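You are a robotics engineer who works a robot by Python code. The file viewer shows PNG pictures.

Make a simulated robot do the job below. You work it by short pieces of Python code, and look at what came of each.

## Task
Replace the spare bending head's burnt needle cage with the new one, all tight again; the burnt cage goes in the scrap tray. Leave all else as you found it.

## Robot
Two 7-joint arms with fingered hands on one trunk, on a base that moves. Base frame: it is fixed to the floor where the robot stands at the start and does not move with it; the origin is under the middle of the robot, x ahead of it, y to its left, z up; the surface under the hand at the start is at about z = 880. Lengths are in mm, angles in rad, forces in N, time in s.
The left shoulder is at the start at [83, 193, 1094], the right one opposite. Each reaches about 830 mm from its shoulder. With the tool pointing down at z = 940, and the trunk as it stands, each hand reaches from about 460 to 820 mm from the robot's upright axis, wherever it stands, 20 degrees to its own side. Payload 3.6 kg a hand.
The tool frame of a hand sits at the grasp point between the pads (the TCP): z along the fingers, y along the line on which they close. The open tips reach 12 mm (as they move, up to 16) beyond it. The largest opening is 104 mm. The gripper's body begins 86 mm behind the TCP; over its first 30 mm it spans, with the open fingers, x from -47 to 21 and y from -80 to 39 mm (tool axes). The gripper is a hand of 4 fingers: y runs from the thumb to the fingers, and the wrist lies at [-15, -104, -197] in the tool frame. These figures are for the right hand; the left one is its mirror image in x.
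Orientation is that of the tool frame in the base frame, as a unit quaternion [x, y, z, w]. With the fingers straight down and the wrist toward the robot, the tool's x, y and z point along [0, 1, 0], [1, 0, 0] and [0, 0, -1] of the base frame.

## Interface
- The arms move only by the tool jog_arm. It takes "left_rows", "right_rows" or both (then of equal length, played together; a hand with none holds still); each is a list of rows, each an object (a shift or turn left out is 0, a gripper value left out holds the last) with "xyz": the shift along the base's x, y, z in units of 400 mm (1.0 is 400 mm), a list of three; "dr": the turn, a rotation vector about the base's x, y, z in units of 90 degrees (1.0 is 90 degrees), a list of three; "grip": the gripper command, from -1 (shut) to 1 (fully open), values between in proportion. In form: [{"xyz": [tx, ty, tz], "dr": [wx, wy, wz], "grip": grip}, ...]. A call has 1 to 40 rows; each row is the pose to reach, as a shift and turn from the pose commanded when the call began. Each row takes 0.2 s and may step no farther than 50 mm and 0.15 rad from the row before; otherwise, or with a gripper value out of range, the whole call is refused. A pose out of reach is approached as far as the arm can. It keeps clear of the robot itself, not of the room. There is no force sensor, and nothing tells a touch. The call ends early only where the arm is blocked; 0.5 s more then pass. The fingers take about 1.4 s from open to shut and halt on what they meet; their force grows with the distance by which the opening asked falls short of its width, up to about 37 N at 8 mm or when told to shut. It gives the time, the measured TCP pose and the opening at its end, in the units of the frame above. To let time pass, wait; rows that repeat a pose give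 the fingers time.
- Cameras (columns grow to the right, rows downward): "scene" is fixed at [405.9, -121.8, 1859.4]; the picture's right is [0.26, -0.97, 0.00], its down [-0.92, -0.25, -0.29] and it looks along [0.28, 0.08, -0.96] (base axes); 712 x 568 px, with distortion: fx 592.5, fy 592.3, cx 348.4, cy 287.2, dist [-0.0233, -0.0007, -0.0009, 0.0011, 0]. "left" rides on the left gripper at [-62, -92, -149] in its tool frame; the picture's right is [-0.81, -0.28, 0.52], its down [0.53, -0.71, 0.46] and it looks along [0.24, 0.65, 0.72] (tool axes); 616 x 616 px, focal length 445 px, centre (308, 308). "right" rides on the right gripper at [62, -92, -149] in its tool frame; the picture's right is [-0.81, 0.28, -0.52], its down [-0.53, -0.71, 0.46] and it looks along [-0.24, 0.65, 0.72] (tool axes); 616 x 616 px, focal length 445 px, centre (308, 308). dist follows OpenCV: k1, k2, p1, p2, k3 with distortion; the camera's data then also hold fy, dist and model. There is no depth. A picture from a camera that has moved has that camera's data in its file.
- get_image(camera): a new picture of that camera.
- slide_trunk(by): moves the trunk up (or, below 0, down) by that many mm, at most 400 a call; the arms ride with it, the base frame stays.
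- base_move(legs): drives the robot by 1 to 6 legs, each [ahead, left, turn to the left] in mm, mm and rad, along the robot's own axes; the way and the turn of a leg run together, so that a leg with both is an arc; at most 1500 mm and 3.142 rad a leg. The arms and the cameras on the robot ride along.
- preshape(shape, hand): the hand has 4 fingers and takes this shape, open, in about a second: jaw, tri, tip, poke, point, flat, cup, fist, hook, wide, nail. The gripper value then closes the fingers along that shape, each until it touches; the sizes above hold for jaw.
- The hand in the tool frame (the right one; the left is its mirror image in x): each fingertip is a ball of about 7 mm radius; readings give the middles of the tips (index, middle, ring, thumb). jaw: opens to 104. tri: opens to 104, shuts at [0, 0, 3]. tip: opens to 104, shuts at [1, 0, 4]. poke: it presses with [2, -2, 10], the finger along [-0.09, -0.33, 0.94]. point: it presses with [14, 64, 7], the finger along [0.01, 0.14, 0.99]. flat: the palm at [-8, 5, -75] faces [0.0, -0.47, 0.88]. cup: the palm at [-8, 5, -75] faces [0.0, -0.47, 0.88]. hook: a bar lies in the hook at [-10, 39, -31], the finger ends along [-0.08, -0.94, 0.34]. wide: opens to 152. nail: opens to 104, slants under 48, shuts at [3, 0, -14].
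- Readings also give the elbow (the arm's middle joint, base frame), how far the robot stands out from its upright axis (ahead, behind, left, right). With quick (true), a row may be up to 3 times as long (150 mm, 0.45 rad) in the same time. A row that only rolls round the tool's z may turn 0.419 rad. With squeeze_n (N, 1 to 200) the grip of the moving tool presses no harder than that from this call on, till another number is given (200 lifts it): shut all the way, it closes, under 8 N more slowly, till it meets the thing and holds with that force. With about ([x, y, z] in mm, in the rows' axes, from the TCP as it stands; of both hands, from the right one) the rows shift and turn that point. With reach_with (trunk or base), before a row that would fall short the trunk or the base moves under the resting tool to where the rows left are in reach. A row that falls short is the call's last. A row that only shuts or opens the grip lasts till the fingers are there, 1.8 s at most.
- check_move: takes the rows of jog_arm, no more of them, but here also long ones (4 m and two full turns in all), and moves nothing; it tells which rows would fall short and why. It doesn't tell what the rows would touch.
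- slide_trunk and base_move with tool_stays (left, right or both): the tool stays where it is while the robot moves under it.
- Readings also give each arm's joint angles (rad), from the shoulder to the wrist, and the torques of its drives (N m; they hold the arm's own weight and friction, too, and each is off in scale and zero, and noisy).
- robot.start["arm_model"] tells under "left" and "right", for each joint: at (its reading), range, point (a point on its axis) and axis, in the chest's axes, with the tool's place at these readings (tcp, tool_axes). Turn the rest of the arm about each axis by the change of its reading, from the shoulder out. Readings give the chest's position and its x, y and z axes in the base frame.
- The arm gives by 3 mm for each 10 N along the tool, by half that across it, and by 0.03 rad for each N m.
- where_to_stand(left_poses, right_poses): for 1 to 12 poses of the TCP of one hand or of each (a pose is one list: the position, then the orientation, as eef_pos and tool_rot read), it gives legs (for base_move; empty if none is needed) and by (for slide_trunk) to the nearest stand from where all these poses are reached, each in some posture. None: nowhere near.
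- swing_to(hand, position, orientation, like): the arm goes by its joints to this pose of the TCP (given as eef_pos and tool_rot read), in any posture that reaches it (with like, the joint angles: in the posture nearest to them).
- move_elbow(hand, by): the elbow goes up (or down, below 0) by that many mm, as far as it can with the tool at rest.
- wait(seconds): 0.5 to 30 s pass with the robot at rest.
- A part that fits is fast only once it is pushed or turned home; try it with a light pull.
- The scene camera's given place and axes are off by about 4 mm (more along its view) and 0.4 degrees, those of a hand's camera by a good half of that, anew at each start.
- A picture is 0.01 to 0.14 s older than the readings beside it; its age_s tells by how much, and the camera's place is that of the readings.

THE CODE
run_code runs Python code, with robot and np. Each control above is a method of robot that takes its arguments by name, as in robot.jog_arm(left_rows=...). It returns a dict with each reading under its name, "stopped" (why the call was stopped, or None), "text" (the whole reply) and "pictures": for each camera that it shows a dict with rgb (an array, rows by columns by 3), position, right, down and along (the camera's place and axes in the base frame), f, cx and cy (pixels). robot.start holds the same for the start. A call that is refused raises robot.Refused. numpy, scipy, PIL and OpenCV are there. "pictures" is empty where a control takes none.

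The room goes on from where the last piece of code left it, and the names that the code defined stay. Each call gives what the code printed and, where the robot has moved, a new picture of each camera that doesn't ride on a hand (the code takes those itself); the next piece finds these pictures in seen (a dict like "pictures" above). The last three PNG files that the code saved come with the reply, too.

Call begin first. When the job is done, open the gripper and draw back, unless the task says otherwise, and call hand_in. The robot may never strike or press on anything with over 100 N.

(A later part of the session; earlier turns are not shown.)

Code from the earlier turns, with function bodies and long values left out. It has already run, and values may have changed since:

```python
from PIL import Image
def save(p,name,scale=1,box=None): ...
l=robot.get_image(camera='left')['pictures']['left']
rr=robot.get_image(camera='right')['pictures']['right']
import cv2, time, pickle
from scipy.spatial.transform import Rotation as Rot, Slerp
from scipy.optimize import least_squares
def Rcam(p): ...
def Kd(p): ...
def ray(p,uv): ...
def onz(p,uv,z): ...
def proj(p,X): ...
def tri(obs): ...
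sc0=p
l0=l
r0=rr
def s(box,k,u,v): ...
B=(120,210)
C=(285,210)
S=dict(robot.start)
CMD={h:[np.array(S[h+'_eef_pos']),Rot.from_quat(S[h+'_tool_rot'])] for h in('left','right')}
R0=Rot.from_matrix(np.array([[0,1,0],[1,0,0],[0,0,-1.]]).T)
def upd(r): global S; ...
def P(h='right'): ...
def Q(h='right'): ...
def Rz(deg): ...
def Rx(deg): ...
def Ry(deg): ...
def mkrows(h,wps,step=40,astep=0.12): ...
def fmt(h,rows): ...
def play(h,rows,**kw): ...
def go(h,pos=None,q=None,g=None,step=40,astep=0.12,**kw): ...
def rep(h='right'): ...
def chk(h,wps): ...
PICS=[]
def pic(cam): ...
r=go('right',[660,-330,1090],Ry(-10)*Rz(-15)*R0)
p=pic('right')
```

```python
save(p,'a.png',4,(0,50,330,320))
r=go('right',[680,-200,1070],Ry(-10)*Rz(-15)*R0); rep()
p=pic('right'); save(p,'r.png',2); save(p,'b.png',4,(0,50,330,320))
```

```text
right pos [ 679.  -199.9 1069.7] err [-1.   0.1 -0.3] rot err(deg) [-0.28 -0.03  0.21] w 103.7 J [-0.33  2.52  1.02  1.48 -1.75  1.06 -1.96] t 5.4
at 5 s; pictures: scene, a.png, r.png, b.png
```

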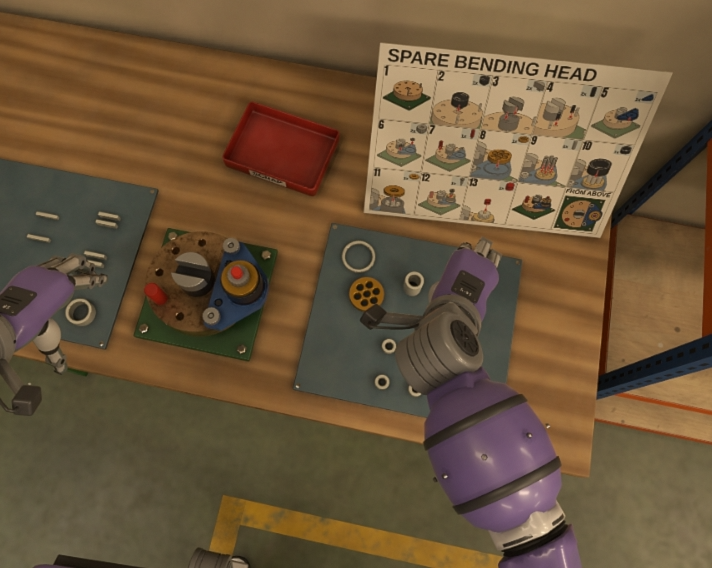

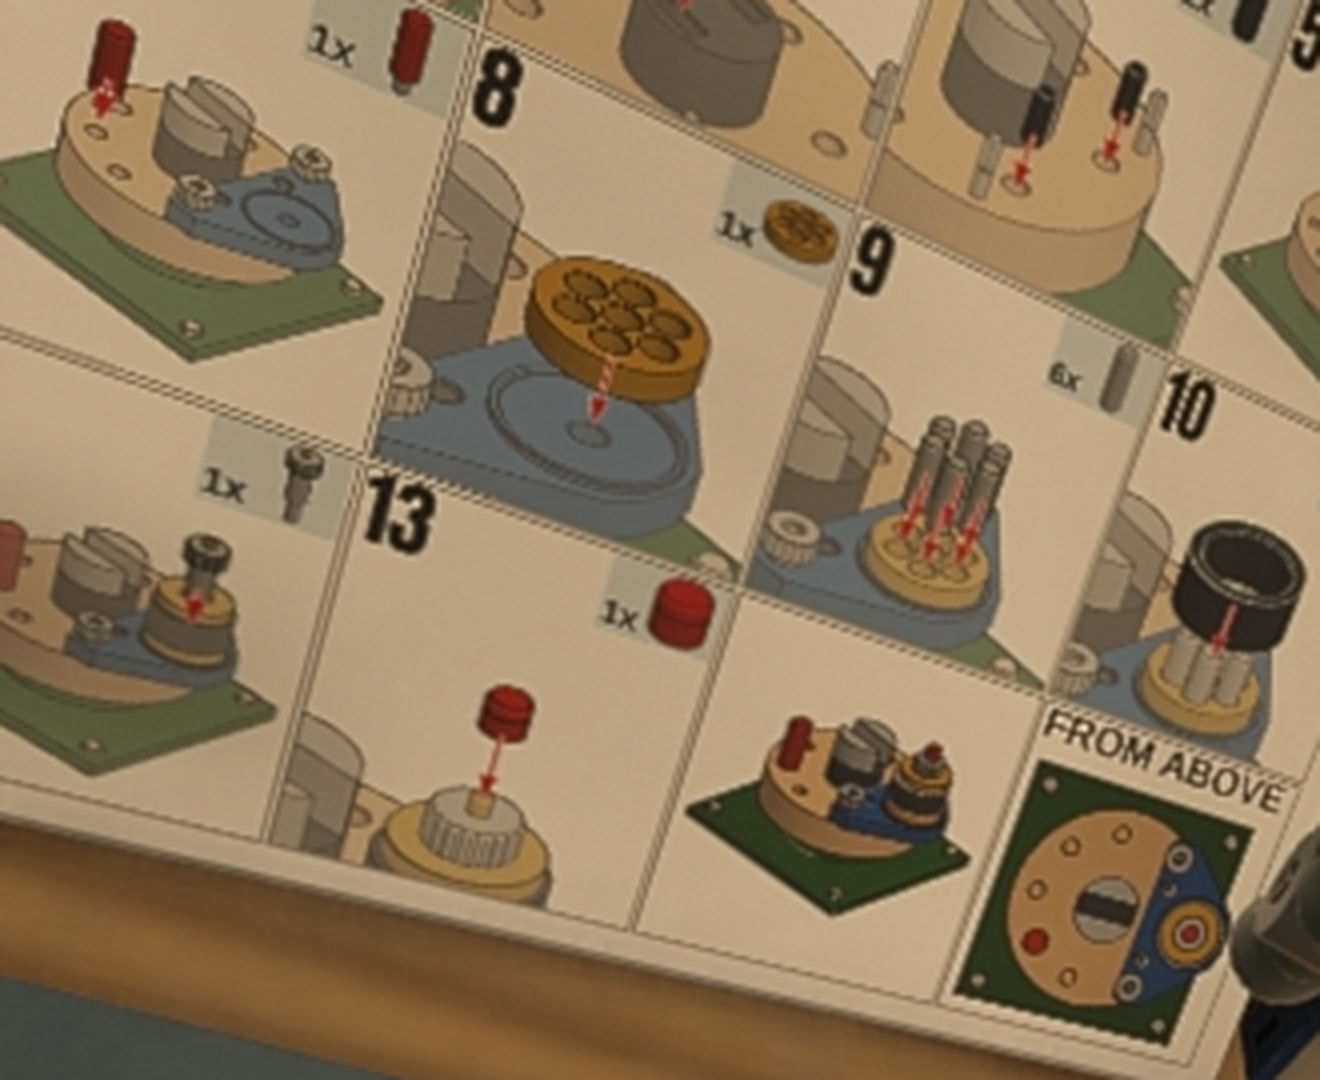

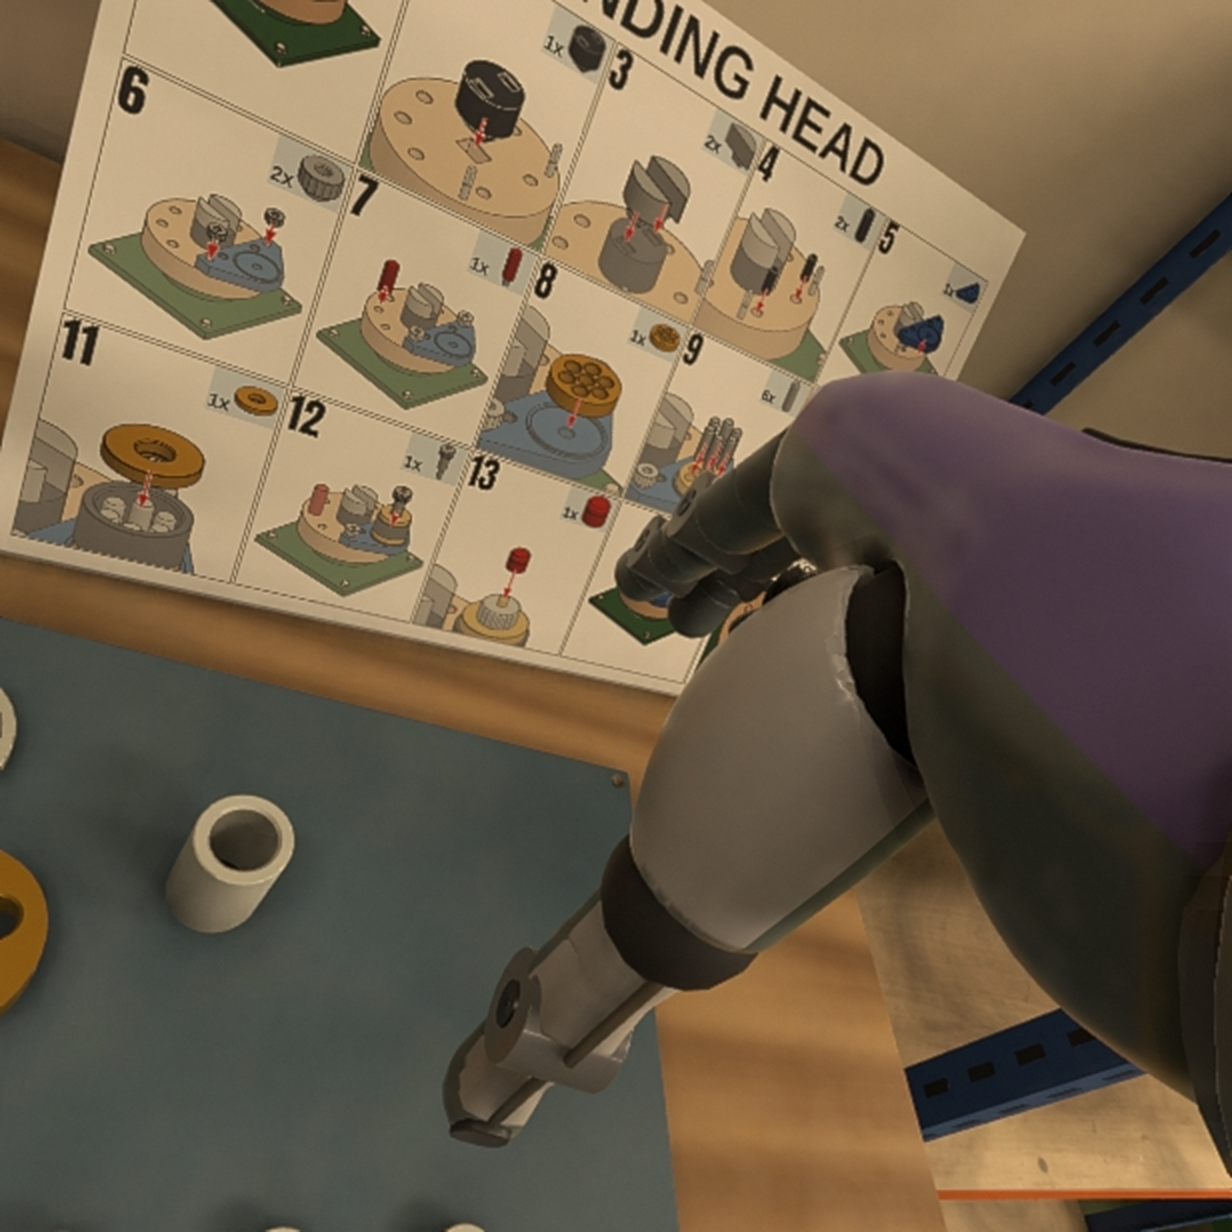

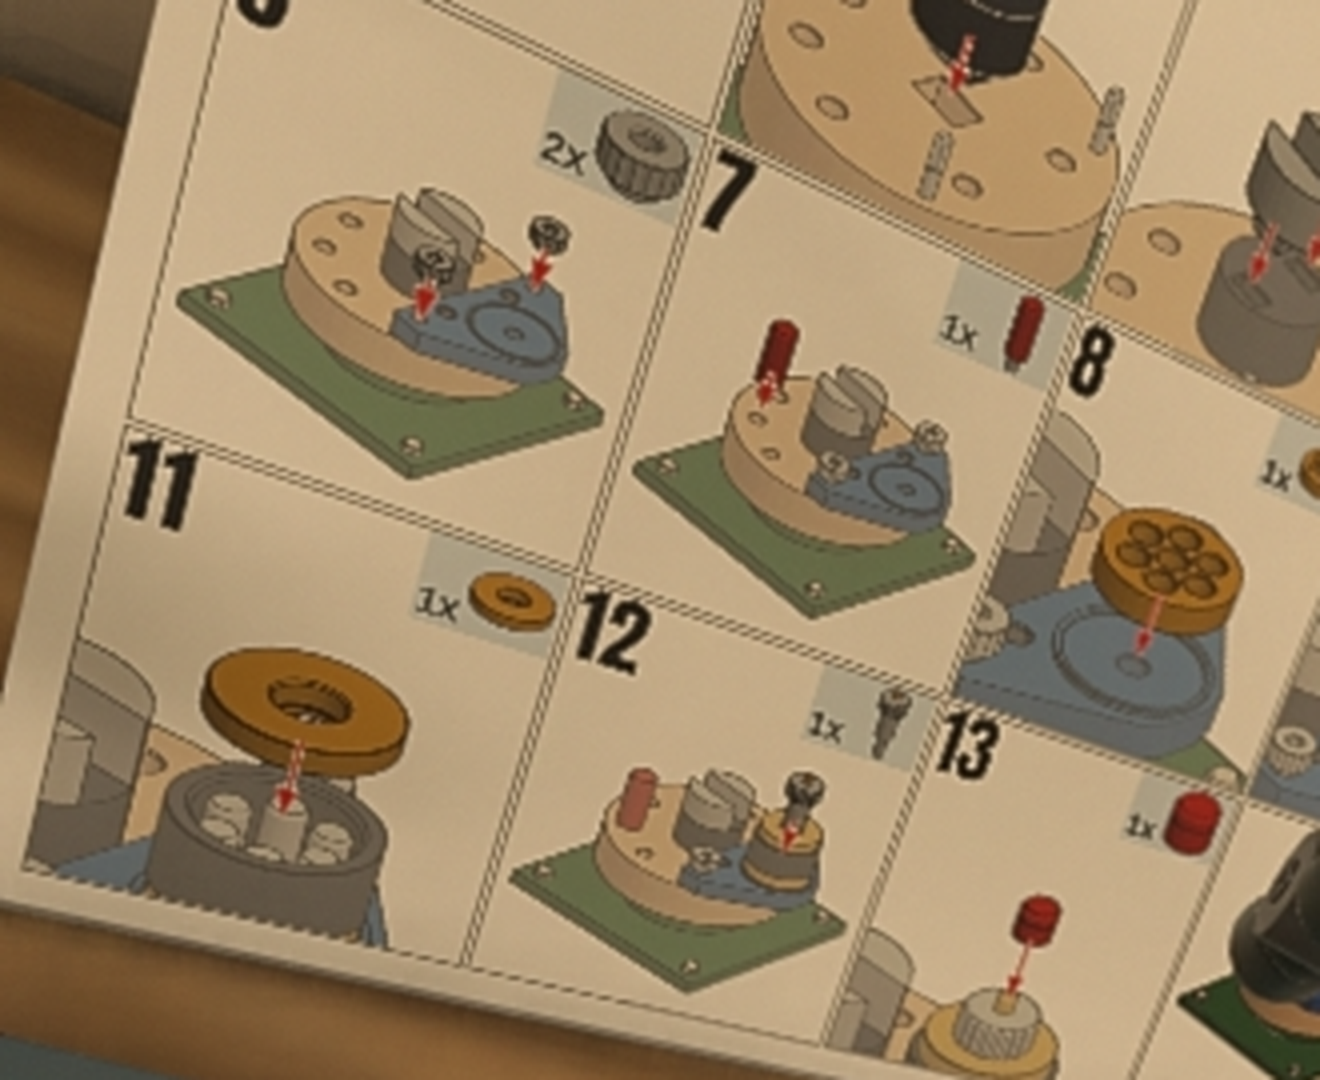

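```python
r=go('right',[540,-200,1100],R0); rep()
r=upd(robot.slide_trunk(by=150)); print(r['text'])
for h in CMD: CMD[h]=[P(h),Q(h)]
AM=robot.start['arm_model']
def fk(h,J,chest=None):
    m=AM[h]; T=np.eye(4); pts=[]
    for j in range(7):
        a=np.array(m['axis'][j]);a/=np.linalg.norm(a);pt=np.array(m['point'][j])
        pts.append(T[:3,:3]@pt+T[:3,3])
        R=Rot.from_rotvec(a*(J[j]-m['at'][j])).as_matrix()
        A=np.eye(4);A[:3,:3]=R;A[:3,3]=pt-R@pt;T=T@A
    Tt=np.eye(4);Tt[:3,:3]=np.array(m['tool_axes']).T;Tt[:3,3]=m['tcp']
    C=chest if chest is not None else chestT()
    T=C@T@Tt
    return T,np.array(pts)@C[:3,:3].T+C[:3,3]
def chestT():
    C=np.eye(4);C[:3,:3]=np.array(S['chest axes']).T;C[:3,3]=S['chest position'];return C
for h in CMD:
    T,pts=fk(h,S[h+'_joint angles']); print(T[:3,3],P(h),pts[3],S[h+'_elbow'])
```

```text
right pos [ 541.1 -199.5 1099.7] err [ 1.1  0.5 -0.3] rot err(deg) [-0.16 -0.49  0.  ] w 103.7 J [-0.1   2.26  1.09  1.86 -1.51  1.24 -2.21] t 6.6
t: 8.9
left_eef_pos: [487.1, 239.9, 1289.7]
left_tool_rot: [0.708, 0.707, -0.001, -0.002]
left_width: 104.0
left_shape: jaw
left_fingertips: [[-5.7, 58.1, 3.0], [10.7, 59.3, 4.0], [27.8, 59.6, -0.5], [-0.4, -59.0, 2.1]]
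left_joint angles: [0.058, 2.351, 0.63, 1.81, 1.939, -1.065, 0.712]
left_joint torques: [9.86, 5.3, 6.15, -4.29, -0.31, 0.4, 0.02]
left_elbow: [136.2, 403.6, 1464.6]
right_eef_pos: [541.7, -200.9, 1248.1]
right_tool_rot: [0.707, 0.707, -0.001, 0.0]
right_width: 103.7
right_shape: jaw
right_fingertips: [[5.8, 58.6, 3.2], [-11.0, 59.5, 4.3], [-27.7, 59.4, -0.3], [1.2, -59.7, 2.1]]
right_joint angles: [-0.154, 2.498, 0.67, 1.714, -1.253, 0.93, -2.339]
right_joint torques: [9.06, 2.44, 7.15, -4.84, -0.29, -0.26, 0.18]
right_elbow: [189.2, -368.3, 1466.3]
trunk travel left (down, up): [-475.0, 61.0]
robot x, y, heading: [-1.8, -0.6, 0.003]
stands out: [618.0, 260.0, 481.0, 444.0]
chest position: [28.6, 0.3, 1256.3]
chest axes: [[0.9415, 0.0, -0.337], [0.0, 1.0, 0.0001], [0.337, -0.0001, 0.9415]]
[ 487.46  240.55 1290.68] [ 487.1  239.9 1289.7] [ 135.31  402.56 1465.22] [136.2, 403.6, 1464.6]
[ 541.53 -199.53 1247.68] [ 541.7 -200.9 1248.1] [ 191.85 -365.1  1467.37] [189.2, -368.3, 1466.3]
at 9 s; pictures: scene
```

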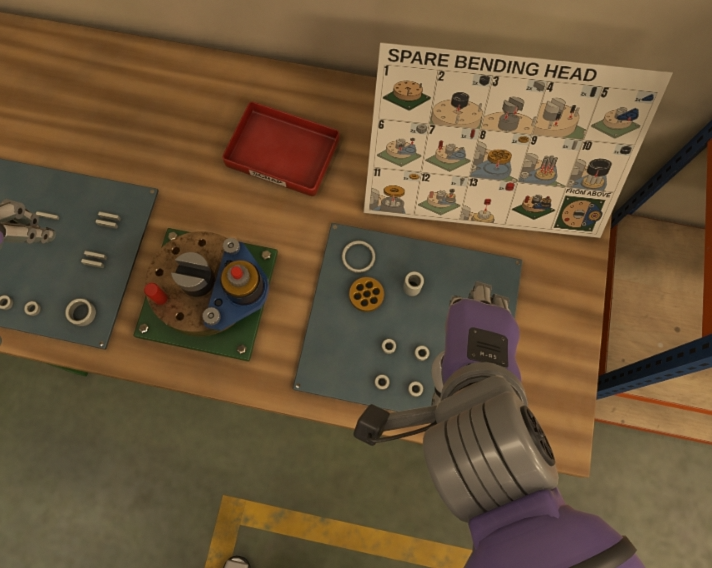

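```python
def ik(h,pos,q,J0,chest=None,w=3.0):
    rng=np.array(AM[h]['range']); mid=rng.mean(1); half=(rng[:,1]-rng[:,0])/2
    def f(J):
        T,_=fk(h,J,chest)
        return np.r_[T[:3,3]-pos,200*(Rot.from_matrix(T[:3,:3])*q.inv()).as_rotvec(),w*((J-mid)/half)**5]
    s_=least_squares(f,np.clip(J0,rng[:,0]+.03,rng[:,1]-.03),bounds=(rng[:,0]+.02,rng[:,1]-.02),max_nfev=40)
    return s_.x,np.linalg.norm(s_.fun[:6]),np.min(np.minimum(s_.x-rng[:,0],rng[:,1]-s_.x))
JA=np.array([0.3,1.5,0.7,1.5,-1.25,0.93,-2.3]); JB=np.array([0.3,1.5,0.7,1.5,1.9,-0.93,0.8])
for dx,dy in [(0,0),(60,100)]:
    C=chestT();C[:3,3]+=[dx,dy,0]
    print('base',dx,dy)
    for name,pos in [('stack',(620,100,1030)),('cup',(548,-246,940)),('cup2',(601,-136,940)),('cage',(678,-80,910)),('tray',(870,110,930))]:
        for bn,J0 in(('A',JA),('B',JB)):
            out=[]
            for yaw in range(-60,121,20):
                J,e,m=ik('right',np.array(pos),Rz(yaw)*R0,J0,C)
                out.append('%d:%s'%(yaw,'--' if e>1.5 else '%.2f'%m))
            print(name,bn,' '.join(out))
```

```text
base 0 0
stack A -60:-- -40:-- -20:-- 0:-- 20:-- 40:-- 60:-- 80:-- 100:-- 120:--
stack B -60:-- -40:-- -20:-- 0:-- 20:-- 40:-- 60:-- 80:-- 100:-- 120:--
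cup A -60:0.03 -40:0.11 -20:0.19 0:0.25 20:0.25 40:-- 60:0.02 80:-- 100:-- 120:--
cup B -60:0.04 -40:0.12 -20:0.63 0:0.71 20:0.79 40:0.93 60:0.85 80:0.71 100:0.53 120:0.32
cup2 A -60:-- -40:-- -20:-- 0:0.02 20:0.03 40:-- 60:-- 80:-- 100:-- 120:--
cup2 B -60:-- -40:-- -20:-- 0:0.02 20:0.03 40:0.04 60:-- 80:0.75 100:0.39 120:--
cage A -60:-- -40:-- -20:-- 0:-- 20:-- 40:-- 60:-- 80:-- 100:-- 120:--
cage B -60:-- -40:-- -20:-- 0:-- 20:-- 40:-- 60:-- 80:-- 100:-- 120:--
tray A -60:-- -40:-- -20:-- 0:-- 20:-- 40:-- 60:-- 80:-- 100:-- 120:--
tray B -60:-- -40:-- -20:-- 0:-- 20:-- 40:-- 60:-- 80:-- 100:-- 120:--
base 60 100
stack A -60:-- -40:-- -20:-- 0:-- 20:-- 40:-- 60:-- 80:-- 100:-- 120:--
stack B -60:-- -40:-- -20:-- 0:-- 20:-- 40:-- 60:-- 80:-- 100:-- 120:0.42
cup A -60:0.27 -40:0.35 -20:0.42 0:0.56 20:0.31 40:-- 60:0.12 80:0.06 100:-- 120:--
cup B -60:0.35 -40:0.55 -20:0.54 0:0.59 20:0.71 40:0.87 60:0.82 80:0.65 100:0.49 120:0.34
cup2 A -60:0.02 -40:0.10 -20:0.18 0:0.25 20:0.26 40:-- 60:0.02 80:-- 100:-- 120:--
cup2 B -60:0.03 -40:0.11 -20:0.54 0:0.67 20:0.27 40:0.28 60:0.88 80:0.68 100:0.53 120:0.36
cage A -60:-- -40:-- -20:-- 0:0.02 20:0.03 40:-- 60:-- 80:-- 100:-- 120:--
cage B -60:-- -40:0.42 -20:0.66 0:0.91 20:0.99 40:1.08 60:0.78 80:0.54 100:-- 120:--
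tray A -60:-- -40:-- -20:-- 0:-- 20:-- 40:-- 60:-- 80:-- 100:-- 120:--
tray B -60:-- -40:-- -20:-- 0:-- 20:-- 40:-- 60:-- 80:-- 100:-- 120:--
at 9 s; pictures: none, as the robot has not moved
```

```python
def rotm(a,t):
    # a (3,), t (N,)
    K=np.array([[0,-a[2],a[1]],[a[2],0,-a[0]],[-a[1],a[0],0]])
    return np.eye(3)+np.sin(t)[:,None,None]*K+(1-np.cos(t))[:,None,None]*(K@K)
def fkN(h,J,C):
    m=AM[h];N=len(J);R=np.tile(C[:3,:3],(N,1,1));t=np.tile(C[:3,3],(N,1));ax=[];pts=[]
    for j in range(7):
        a=np.array(m['axis'][j]);a=a/np.linalg.norm(a);pt=np.array(m['point'][j])
        ax.append(R@a);pts.append(R@pt+t)
        Rj=rotm(a,J[:,j]-m['at'][j]); t=t+np.einsum('nij,nj->ni',R,pt-Rj@pt);R=R@Rj
    return R@np.array(m['tcp'])+t,R@np.array(m['tool_axes']).T,np.stack(ax,1),np.stack(pts,1)
def ikN(h,pos,q,C=None,N=60,seeds=None,it=60):
    C=chestT() if C is None else C
    rng=np.array(AM[h]['range']);mid=rng.mean(1);half=(rng[:,1]-rng[:,0])/2
    J=np.random.RandomState(0).uniform(rng[:,0],rng[:,1],(N,7)) if seeds is None else np.array(seeds,float).reshape(-1,7).copy()
    Rt=q.as_matrix()
    for k in range(it):
        p_,R,ax,pts=fkN(h,J,C)
        e=np.c_[(np.array(pos)-p_)/300,Rot.from_matrix(Rt@R.transpose(0,2,1)).as_rotvec()]
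        Jc=np.concatenate([np.cross(ax,p_[:,None]-pts)/300,ax],2).transpose(0,2,1)
        Pi=Jc.transpose(0,2,1)@np.linalg.inv(Jc@Jc.transpose(0,2,1)+np.eye(6)*(0.01 if k<it-15 else 1e-4))
        g=-((J-mid)/half)**5*(0.3 if k<it-10 else 0)
        d=np.einsum('nij,nj->ni',Pi,e-np.einsum('nij,nj->ni',Jc,g))+g
        d/=np.maximum(1,np.abs(d).max(1)/0.5)[:,None]
        J=np.clip(J+d,rng[:,0]+.05,rng[:,1]-.05)
    p_,R,ax,pts=fkN(h,J,C)
    err=np.linalg.norm(np.array(pos)-p_,axis=1)+200*Rot.from_matrix(Rt@R.transpose(0,2,1)).magnitude()
    marg=np.minimum(J-rng[:,0],rng[:,1]-J).min(1)
    return J,err,marg,pts[:,3]
def best(h,pos,q,C=None):
    J,e,m,el=ikN(h,pos,q,C);ok=(e<1)
    if not ok.any(): return None
    i=np.argmax(np.where(ok,m,-1));return J[i],m[i],el[i]
for dx,dy in [(0,0),(80,150)]:
    C=chestT();C[:3,3]+=[dx,dy,0]
    print('base',dx,dy)
    for name,pos in [('stack',(620,100,1030)),('cup',(548,-246,940)),('cup2',(601,-136,940)),('cage',(678,-80,910)),('tray',(870,110,930))]:
        out=[]
        for yaw in range(-60,121,20):
            b=best('right',pos,Rz(yaw)*R0,C)
            out.append('%d:%s'%(yaw,'--' if b is None else '%.2f'%b[1]))
        print(name,' '.join(out))
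        print('    ',best('right',pos,Rz(30)*R0,C))
```

```text
base 0 0
stack -60:-- -40:-- -20:0.25 0:0.38 20:0.48 40:0.50 60:0.45 80:0.28 100:-- 120:--
     (array([ 1.96,  0.09, -1.73,  1.11, -1.83,  0.9 , -2.5 ]), np.float64(0.4942700086447652), array([ 360.61, -192.49, 1258.87]))
cup -60:0.47 -40:0.52 -20:0.69 0:0.71 20:0.79 40:0.93 60:0.97 80:0.87 100:0.60 120:0.34
     (array([ 1.04,  0.89, -0.68,  1.66,  1.1 , -1.1 , -0.04]), np.float64(0.8545295553605452), array([ 200.32, -422.78, 1102.31]))
cup2 -60:0.49 -40:0.63 -20:0.64 0:0.86 20:0.99 40:1.10 60:1.03 80:0.89 100:0.40 120:--
     (array([ 1.44,  0.69, -1.19,  1.47,  1.07, -0.96,  0.23]), np.float64(1.040492648262936), array([ 282.18, -368.83, 1140.44]))
cage -60:-- -40:0.44 -20:0.60 0:0.69 20:0.74 40:0.71 60:-- 80:-- 100:-- 120:--
     (array([ 1.54,  0.32, -1.26,  0.88,  1.18, -0.83, -0.  ]), np.float64(0.7218171421860042), array([ 333.88, -264.07, 1144.81]))
tray -60:-- -40:-- -20:-- 0:-- 20:-- 40:-- 60:-- 80:-- 100:-- 120:--
     None
base 80 150
stack -60:0.35 -40:0.45 -20:0.58 0:0.67 20:0.68 40:0.75 60:0.89 80:0.90 100:0.78 120:0.52
     (array([ 1.52,  0.61, -1.12,  1.81,  0.96, -1.3 ,  0.56]), np.float64(0.7059294145054507), array([ 382.12, -198.96, 1155.93]))
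cup -60:0.48 -40:0.54 -20:0.55 0:0.63 20:0.76 40:0.93 60:0.99 80:0.72 100:0.48 120:0.29
     (array([ 0.49,  1.08, -0.04,  1.67,  1.36, -1.14, -0.46]), np.float64(0.8421107616801355), array([ 177.35, -316.34, 1106.09]))
cup2 -60:0.46 -40:0.52 -20:0.60 0:0.63 20:0.73 40:0.88 60:0.98 80:0.85 100:0.59 120:0.37
     (array([ 0.83,  0.91, -0.41,  1.72,  1.12, -1.16, -0.16]), np.float64(0.7953195191305931), array([ 245.01, -282.23, 1085.89]))
cage -60:0.58 -40:0.58 -20:0.80 0:0.97 20:1.06 40:1.19 60:0.93 80:0.67 100:-- 120:--
     (array([ 1.36,  0.83, -1.16,  1.38,  1.25, -0.85, -0.05]), np.float64(1.1300491101994223), array([ 329.29, -255.14, 1139.43]))
tray -60:-- -40:-- -20:-- 0:-- 20:-- 40:-- 60:-- 80:-- 100:-- 120:--
     None
at 9 s; pictures: none, as the robot has not moved
```

```python
r=upd(robot.base_move(legs=[[80,150,0]])); print(r['text'])
for h in CMD: CMD[h]=[P(h),Q(h)]
b=best('right',(580,-100,1200),Rz(20)*R0); print(b)
def swing(h,pos,q,like=None):
    kw={} if like is None else {'like':[float(x) for x in like]}
    r=upd(robot.swing_to(hand=h,position=[float(x) for x in pos],orientation=q.as_quat().tolist(),**kw))
    CMD[h]=[np.array(pos,float),q] if not r.get('stopped') else [P(h),Q(h)]
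    return r
```

```text
t: 11.1
left_eef_pos: [567.6, 388.0, 1292.2]
left_tool_rot: [0.708, 0.707, 0.0, 0.001]
left_width: 104.0
left_shape: jaw
left_fingertips: [[-5.7, 58.1, 3.0], [10.7, 59.3, 4.0], [27.8, 59.6, -0.5], [-0.4, -59.0, 2.1]]
left_joint angles: [0.059, 2.351, 0.632, 1.81, 1.939, -1.066, 0.712]
left_joint torques: [9.66, 6.58, 5.36, -4.07, -0.55, 0.55, 0.1]
left_elbow: [216.7, 553.5, 1464.3]
right_eef_pos: [620.2, -52.2, 1250.2]
right_tool_rot: [0.708, 0.706, 0.0, 0.0]
right_width: 103.7
right_shape: jaw
right_fingertips: [[5.8, 58.6, 3.2], [-11.0, 59.5, 4.3], [-27.7, 59.4, -0.3], [1.2, -59.7, 2.1]]
right_joint angles: [-0.15, 2.496, 0.672, 1.714, -1.255, 0.93, -2.337]
right_joint torques: [8.81, 2.7, 6.83, -4.93, -0.25, -0.31, 0.16]
right_elbow: [273.1, -216.5, 1468.6]
trunk travel left (down, up): [-475.0, 61.0]
robot x, y, heading: [83.6, 148.3, -0.003]
stands out: [616.0, 260.0, 481.0, 445.0]
chest position: [108.9, 148.7, 1256.9]
chest axes: [[0.9419, -0.0014, -0.336], [0.0018, 1.0, 0.0006], [0.336, -0.0012, 0.9419]]
(array([ 2.02,  1.13, -1.22,  1.87,  1.5 , -1.39,  0.41]), np.float64(0.6154712492223062), array([ 282.29, -314.98, 1276.57]))
at 11 s; pictures: scene
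```

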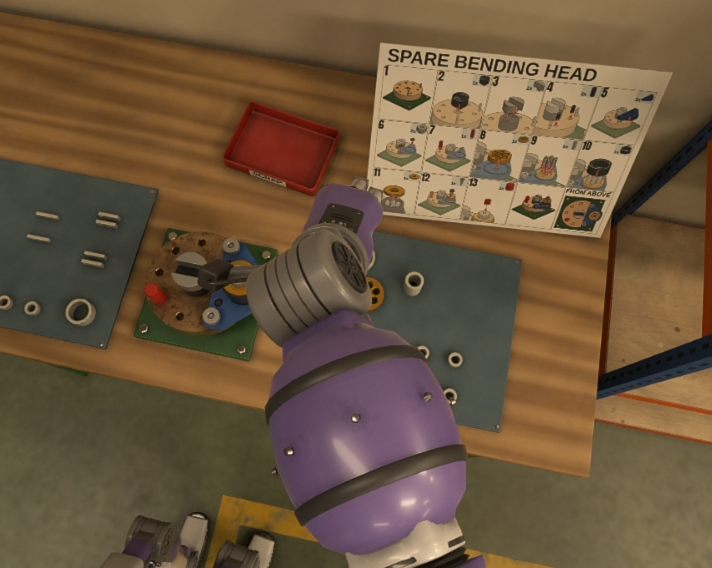

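```python
r=swing('right',(580,-100,1230),Rz(20)*R0,b[0]); print(r['text']); rep()
p=pic('right'); save(p,'r.png',2)
```

```text
t: 16.1
left_eef_pos: [569.5, 388.4, 1291.9]
left_tool_rot: [0.707, 0.707, 0.0, 0.001]
left_width: 104.0
left_shape: jaw
left_fingertips: [[-5.7, 58.1, 3.0], [10.7, 59.3, 4.0], [27.8, 59.6, -0.5], [-0.4, -59.0, 2.1]]
left_joint angles: [0.063, 2.349, 0.632, 1.808, 1.941, -1.068, 0.712]
left_joint torques: [8.82, 6.57, 5.16, -4.0, -0.45, 0.5, 0.01]
left_elbow: [218.4, 549.8, 1462.4]
right_eef_pos: [580.3, -98.5, 1230.5]
right_tool_rot: [0.573, 0.819, 0.001, 0.0]
right_width: 103.8
right_shape: jaw
right_fingertips: [[5.8, 58.6, 3.2], [-11.0, 59.5, 4.3], [-28.2, 60.3, 0.5], [1.2, -59.7, 2.1]]
right_joint angles: [2.026, 1.086, -1.119, 1.822, 1.511, -1.492, 0.393]
right_joint torques: [8.31, -0.92, 9.08, -0.33, -0.14, 0.65, 0.08]
right_elbow: [295.7, -306.2, 1280.5]
trunk travel left (down, up): [-475.0, 61.0]
robot x, y, heading: [83.9, 148.8, -0.003]
stands out: [577.0, 260.0, 482.0, 530.0]
chest position: [110.2, 149.0, 1255.7]
chest axes: [[0.941, -0.0016, -0.3384], [0.0017, 1.0, 0.0001], [0.3384, -0.0006, 0.941]]
right pos [ 580.3  -98.5 1230.5] err [0.3 1.5 0.5] rot err(deg) [ 0.09 -0.07  0.04] w 103.8 J [ 2.03  1.09 -1.12  1.82  1.51 -1.49  0.39] t 16.1
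at 16 s; pictures: scene, r.png
```

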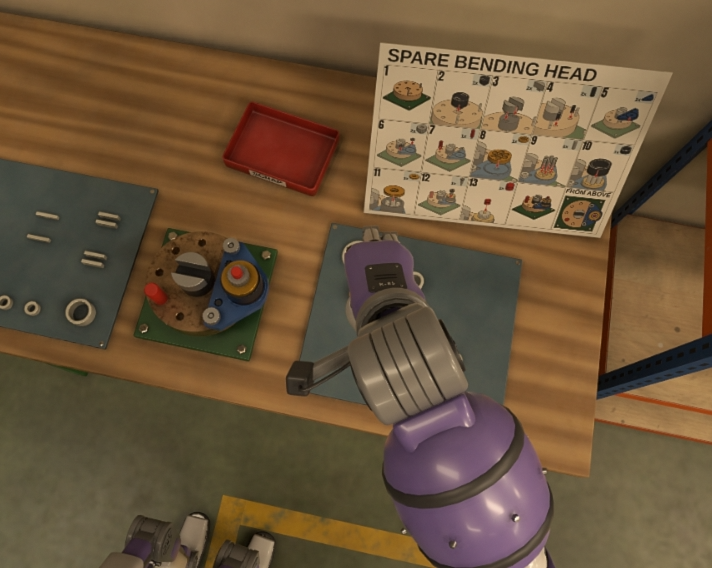

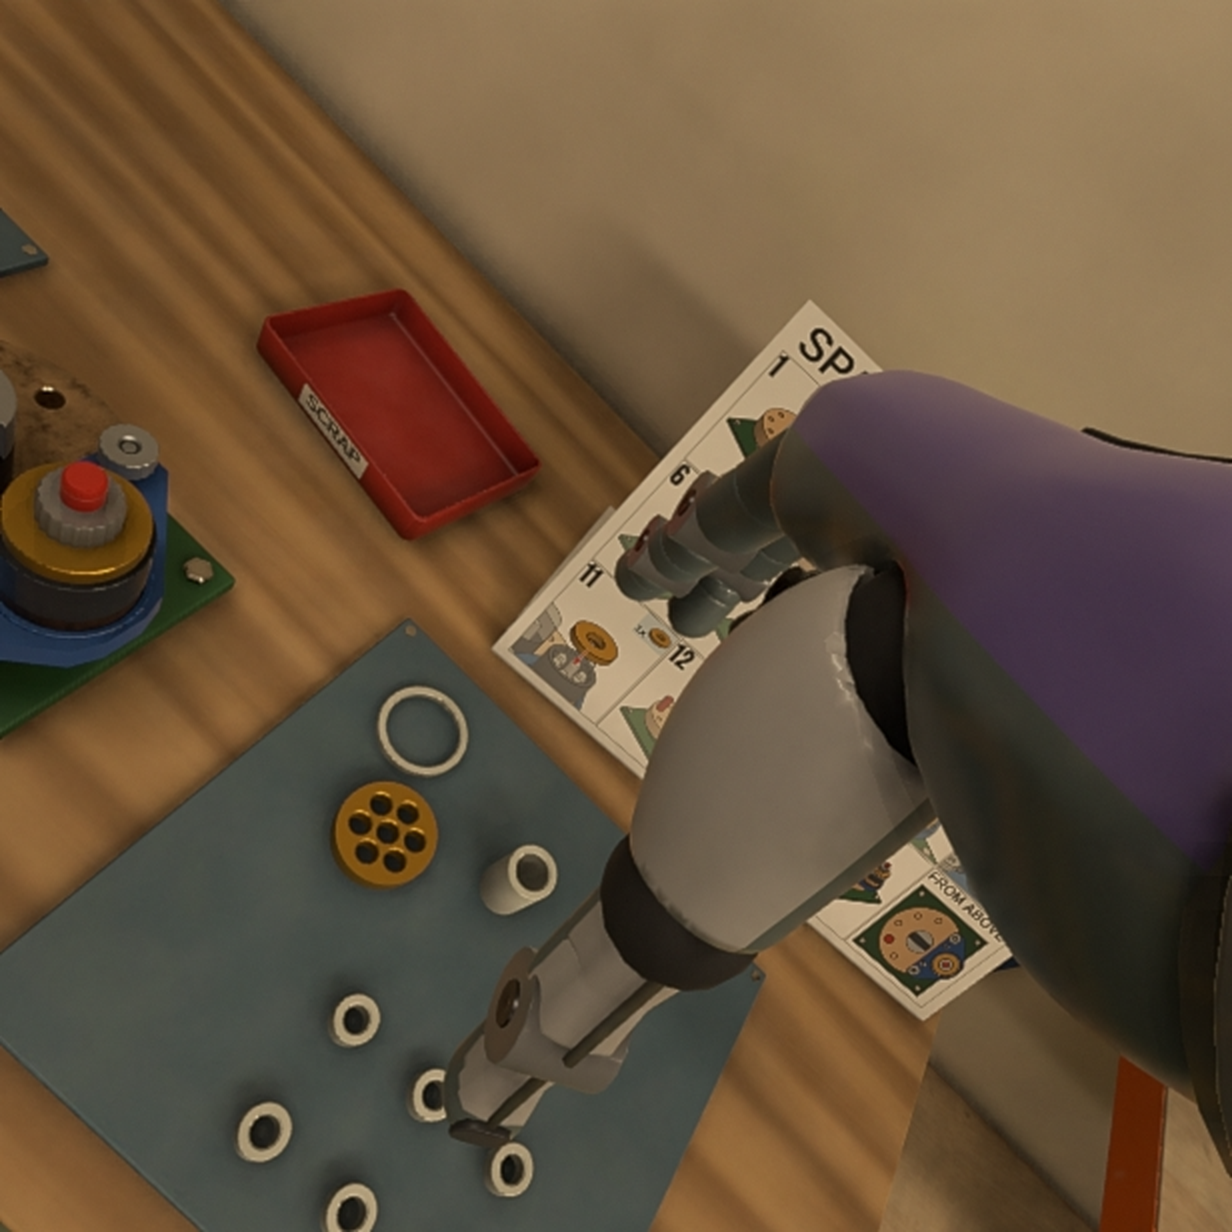

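```python
def look(h,pos,q,**kw):
    go(h,pos,q,**kw); upd(robot.wait(seconds=0.5)); rep(h); return pic(h)
cal=[]
for pos,q in [((560,-200,1040),Rz(0)*R0),((600,-230,1020),Rz(40)*R0),((600,-180,1020),Rz(85)*R0),((600,-160,1040),Rz(-35)*R0)]:
    cal.append(look('right',pos,q))
def sheet(ps,name,k=1,cols=2):
    ims=[Image.fromarray(p['rgb'] if isinstance(p,dict) else p) for p in ps]
    w,h_=int(ims[0].width*k),int(ims[0].height*k)
    out=Image.new('RGB',(w*cols,h_*((len(ims)+cols-1)//cols)))
    for i,im in enumerate(ims): out.paste(im.resize((w,h_),Image.LANCZOS),(w*(i%cols),h_*(i//cols)))
    out.save(name)
sheet(cal,'a.png',1.1)
```

```text
right pos [ 560.  -197.3 1038.5] err [ 0.   2.7 -1.5] rot err(deg) [ 0.08 -0.08  0.16] w 103.8 J [ 1.59  1.43 -1.26  2.02  1.13 -1.05  0.69] t 18.4
right pos [ 601.2 -230.6 1019.6] err [ 1.2 -0.6 -0.4] rot err(deg) [ 0.15  0.06 -0.21] w 103.8 J [ 1.58  1.27 -1.26  1.48  1.84 -1.01 -0.61] t 21.1
right pos [ 600.5 -181.1 1020.6] err [ 0.5 -1.1  0.6] rot err(deg) [ 0.34 -0.01  0.19] w 103.8 J [ 1.66  0.99 -1.23  1.13  2.03 -1.49 -1.39] t 23.5
right pos [ 600.7 -159.3 1040.5] err [0.7 0.7 0.5] rot err(deg) [ 0.15 -0.05  0.13] w 103.8 J [ 1.7   1.09 -1.35  1.95  0.85 -1.55  1.44] t 28.0
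at 28 s; pictures: scene, a.png
```

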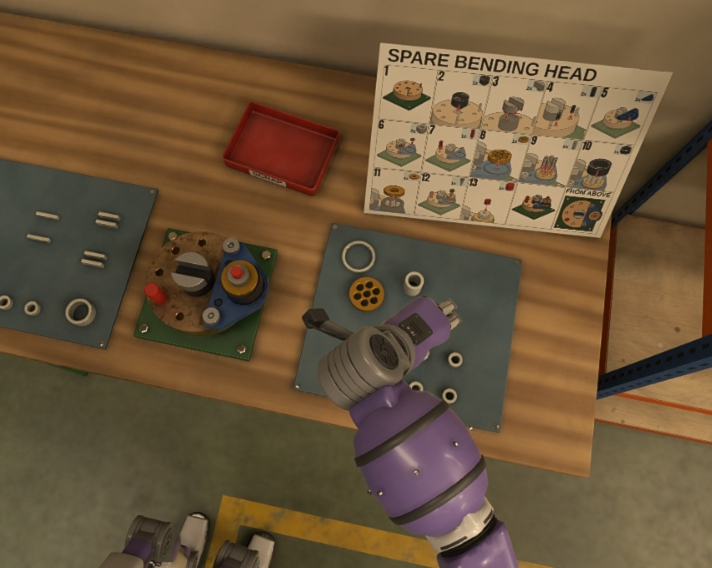

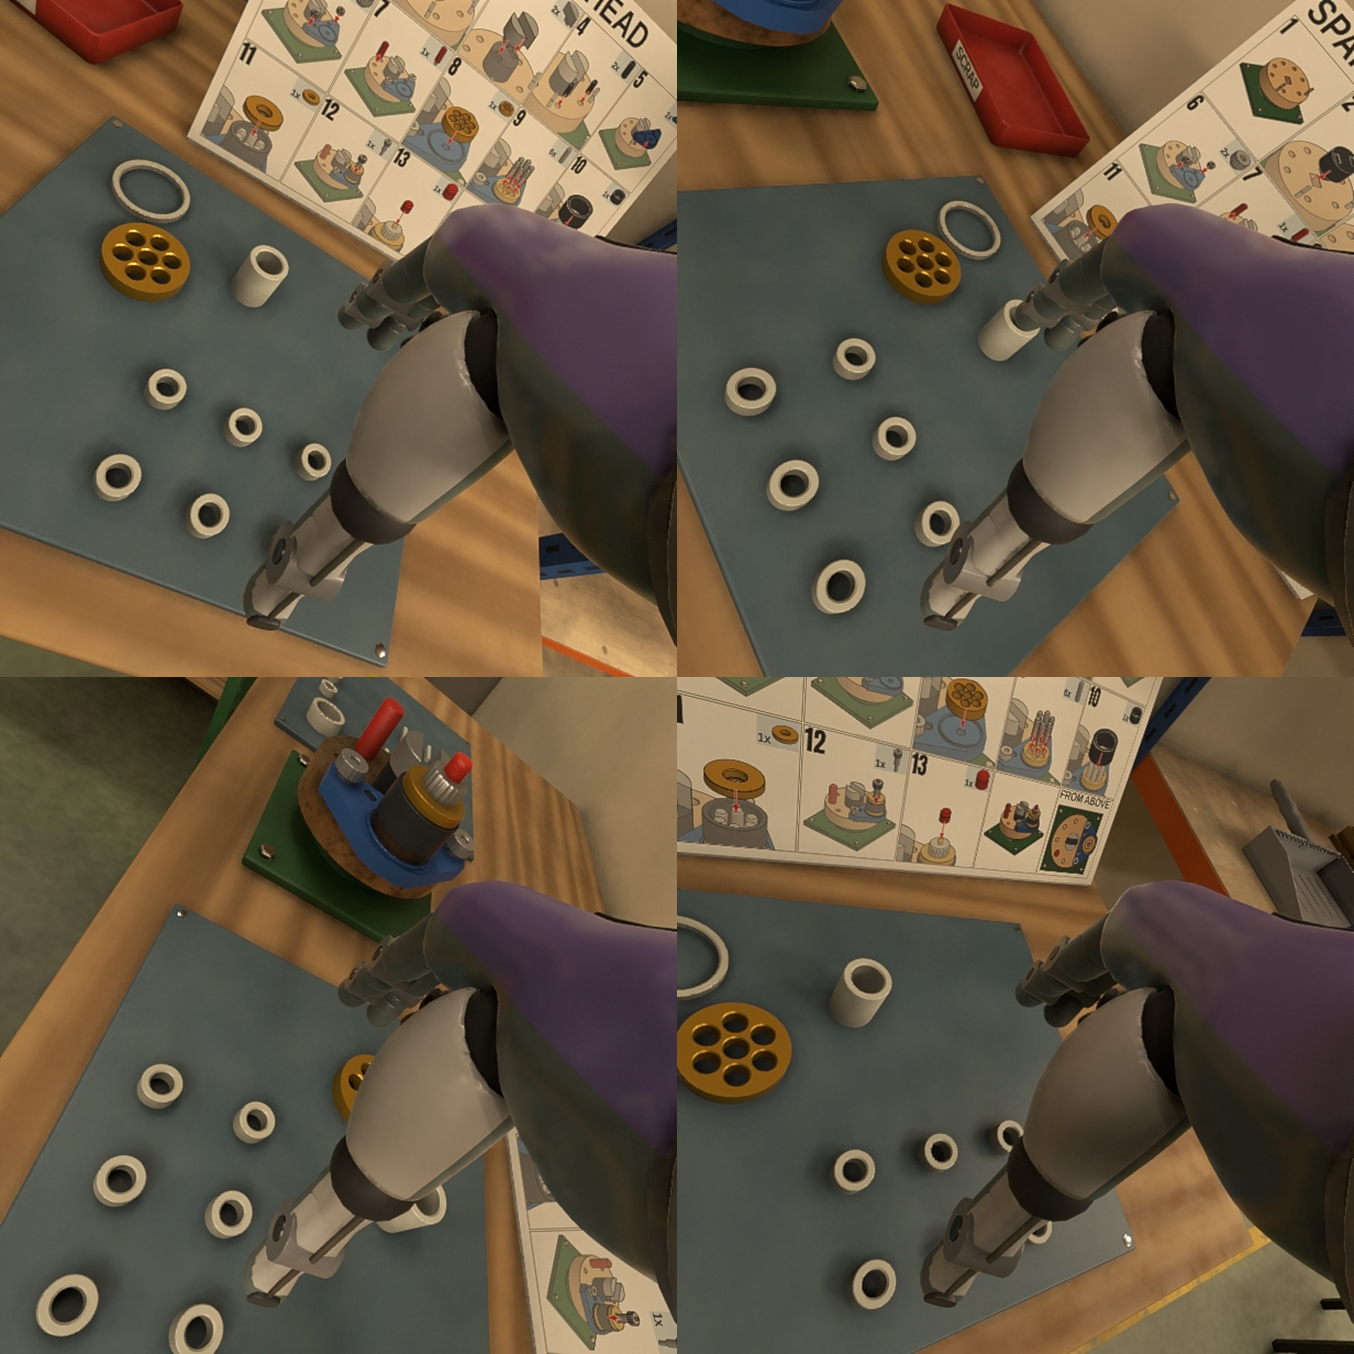

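```python
save(cal[1],'a.png',5,(20,290,280,570))
save(cal[3],'b.png',6,(0,210,220,410))
save(cal[2],'c.png',5,(210,0,460,250))
```

```text
at 28 s; pictures: a.png, b.png, c.png
```

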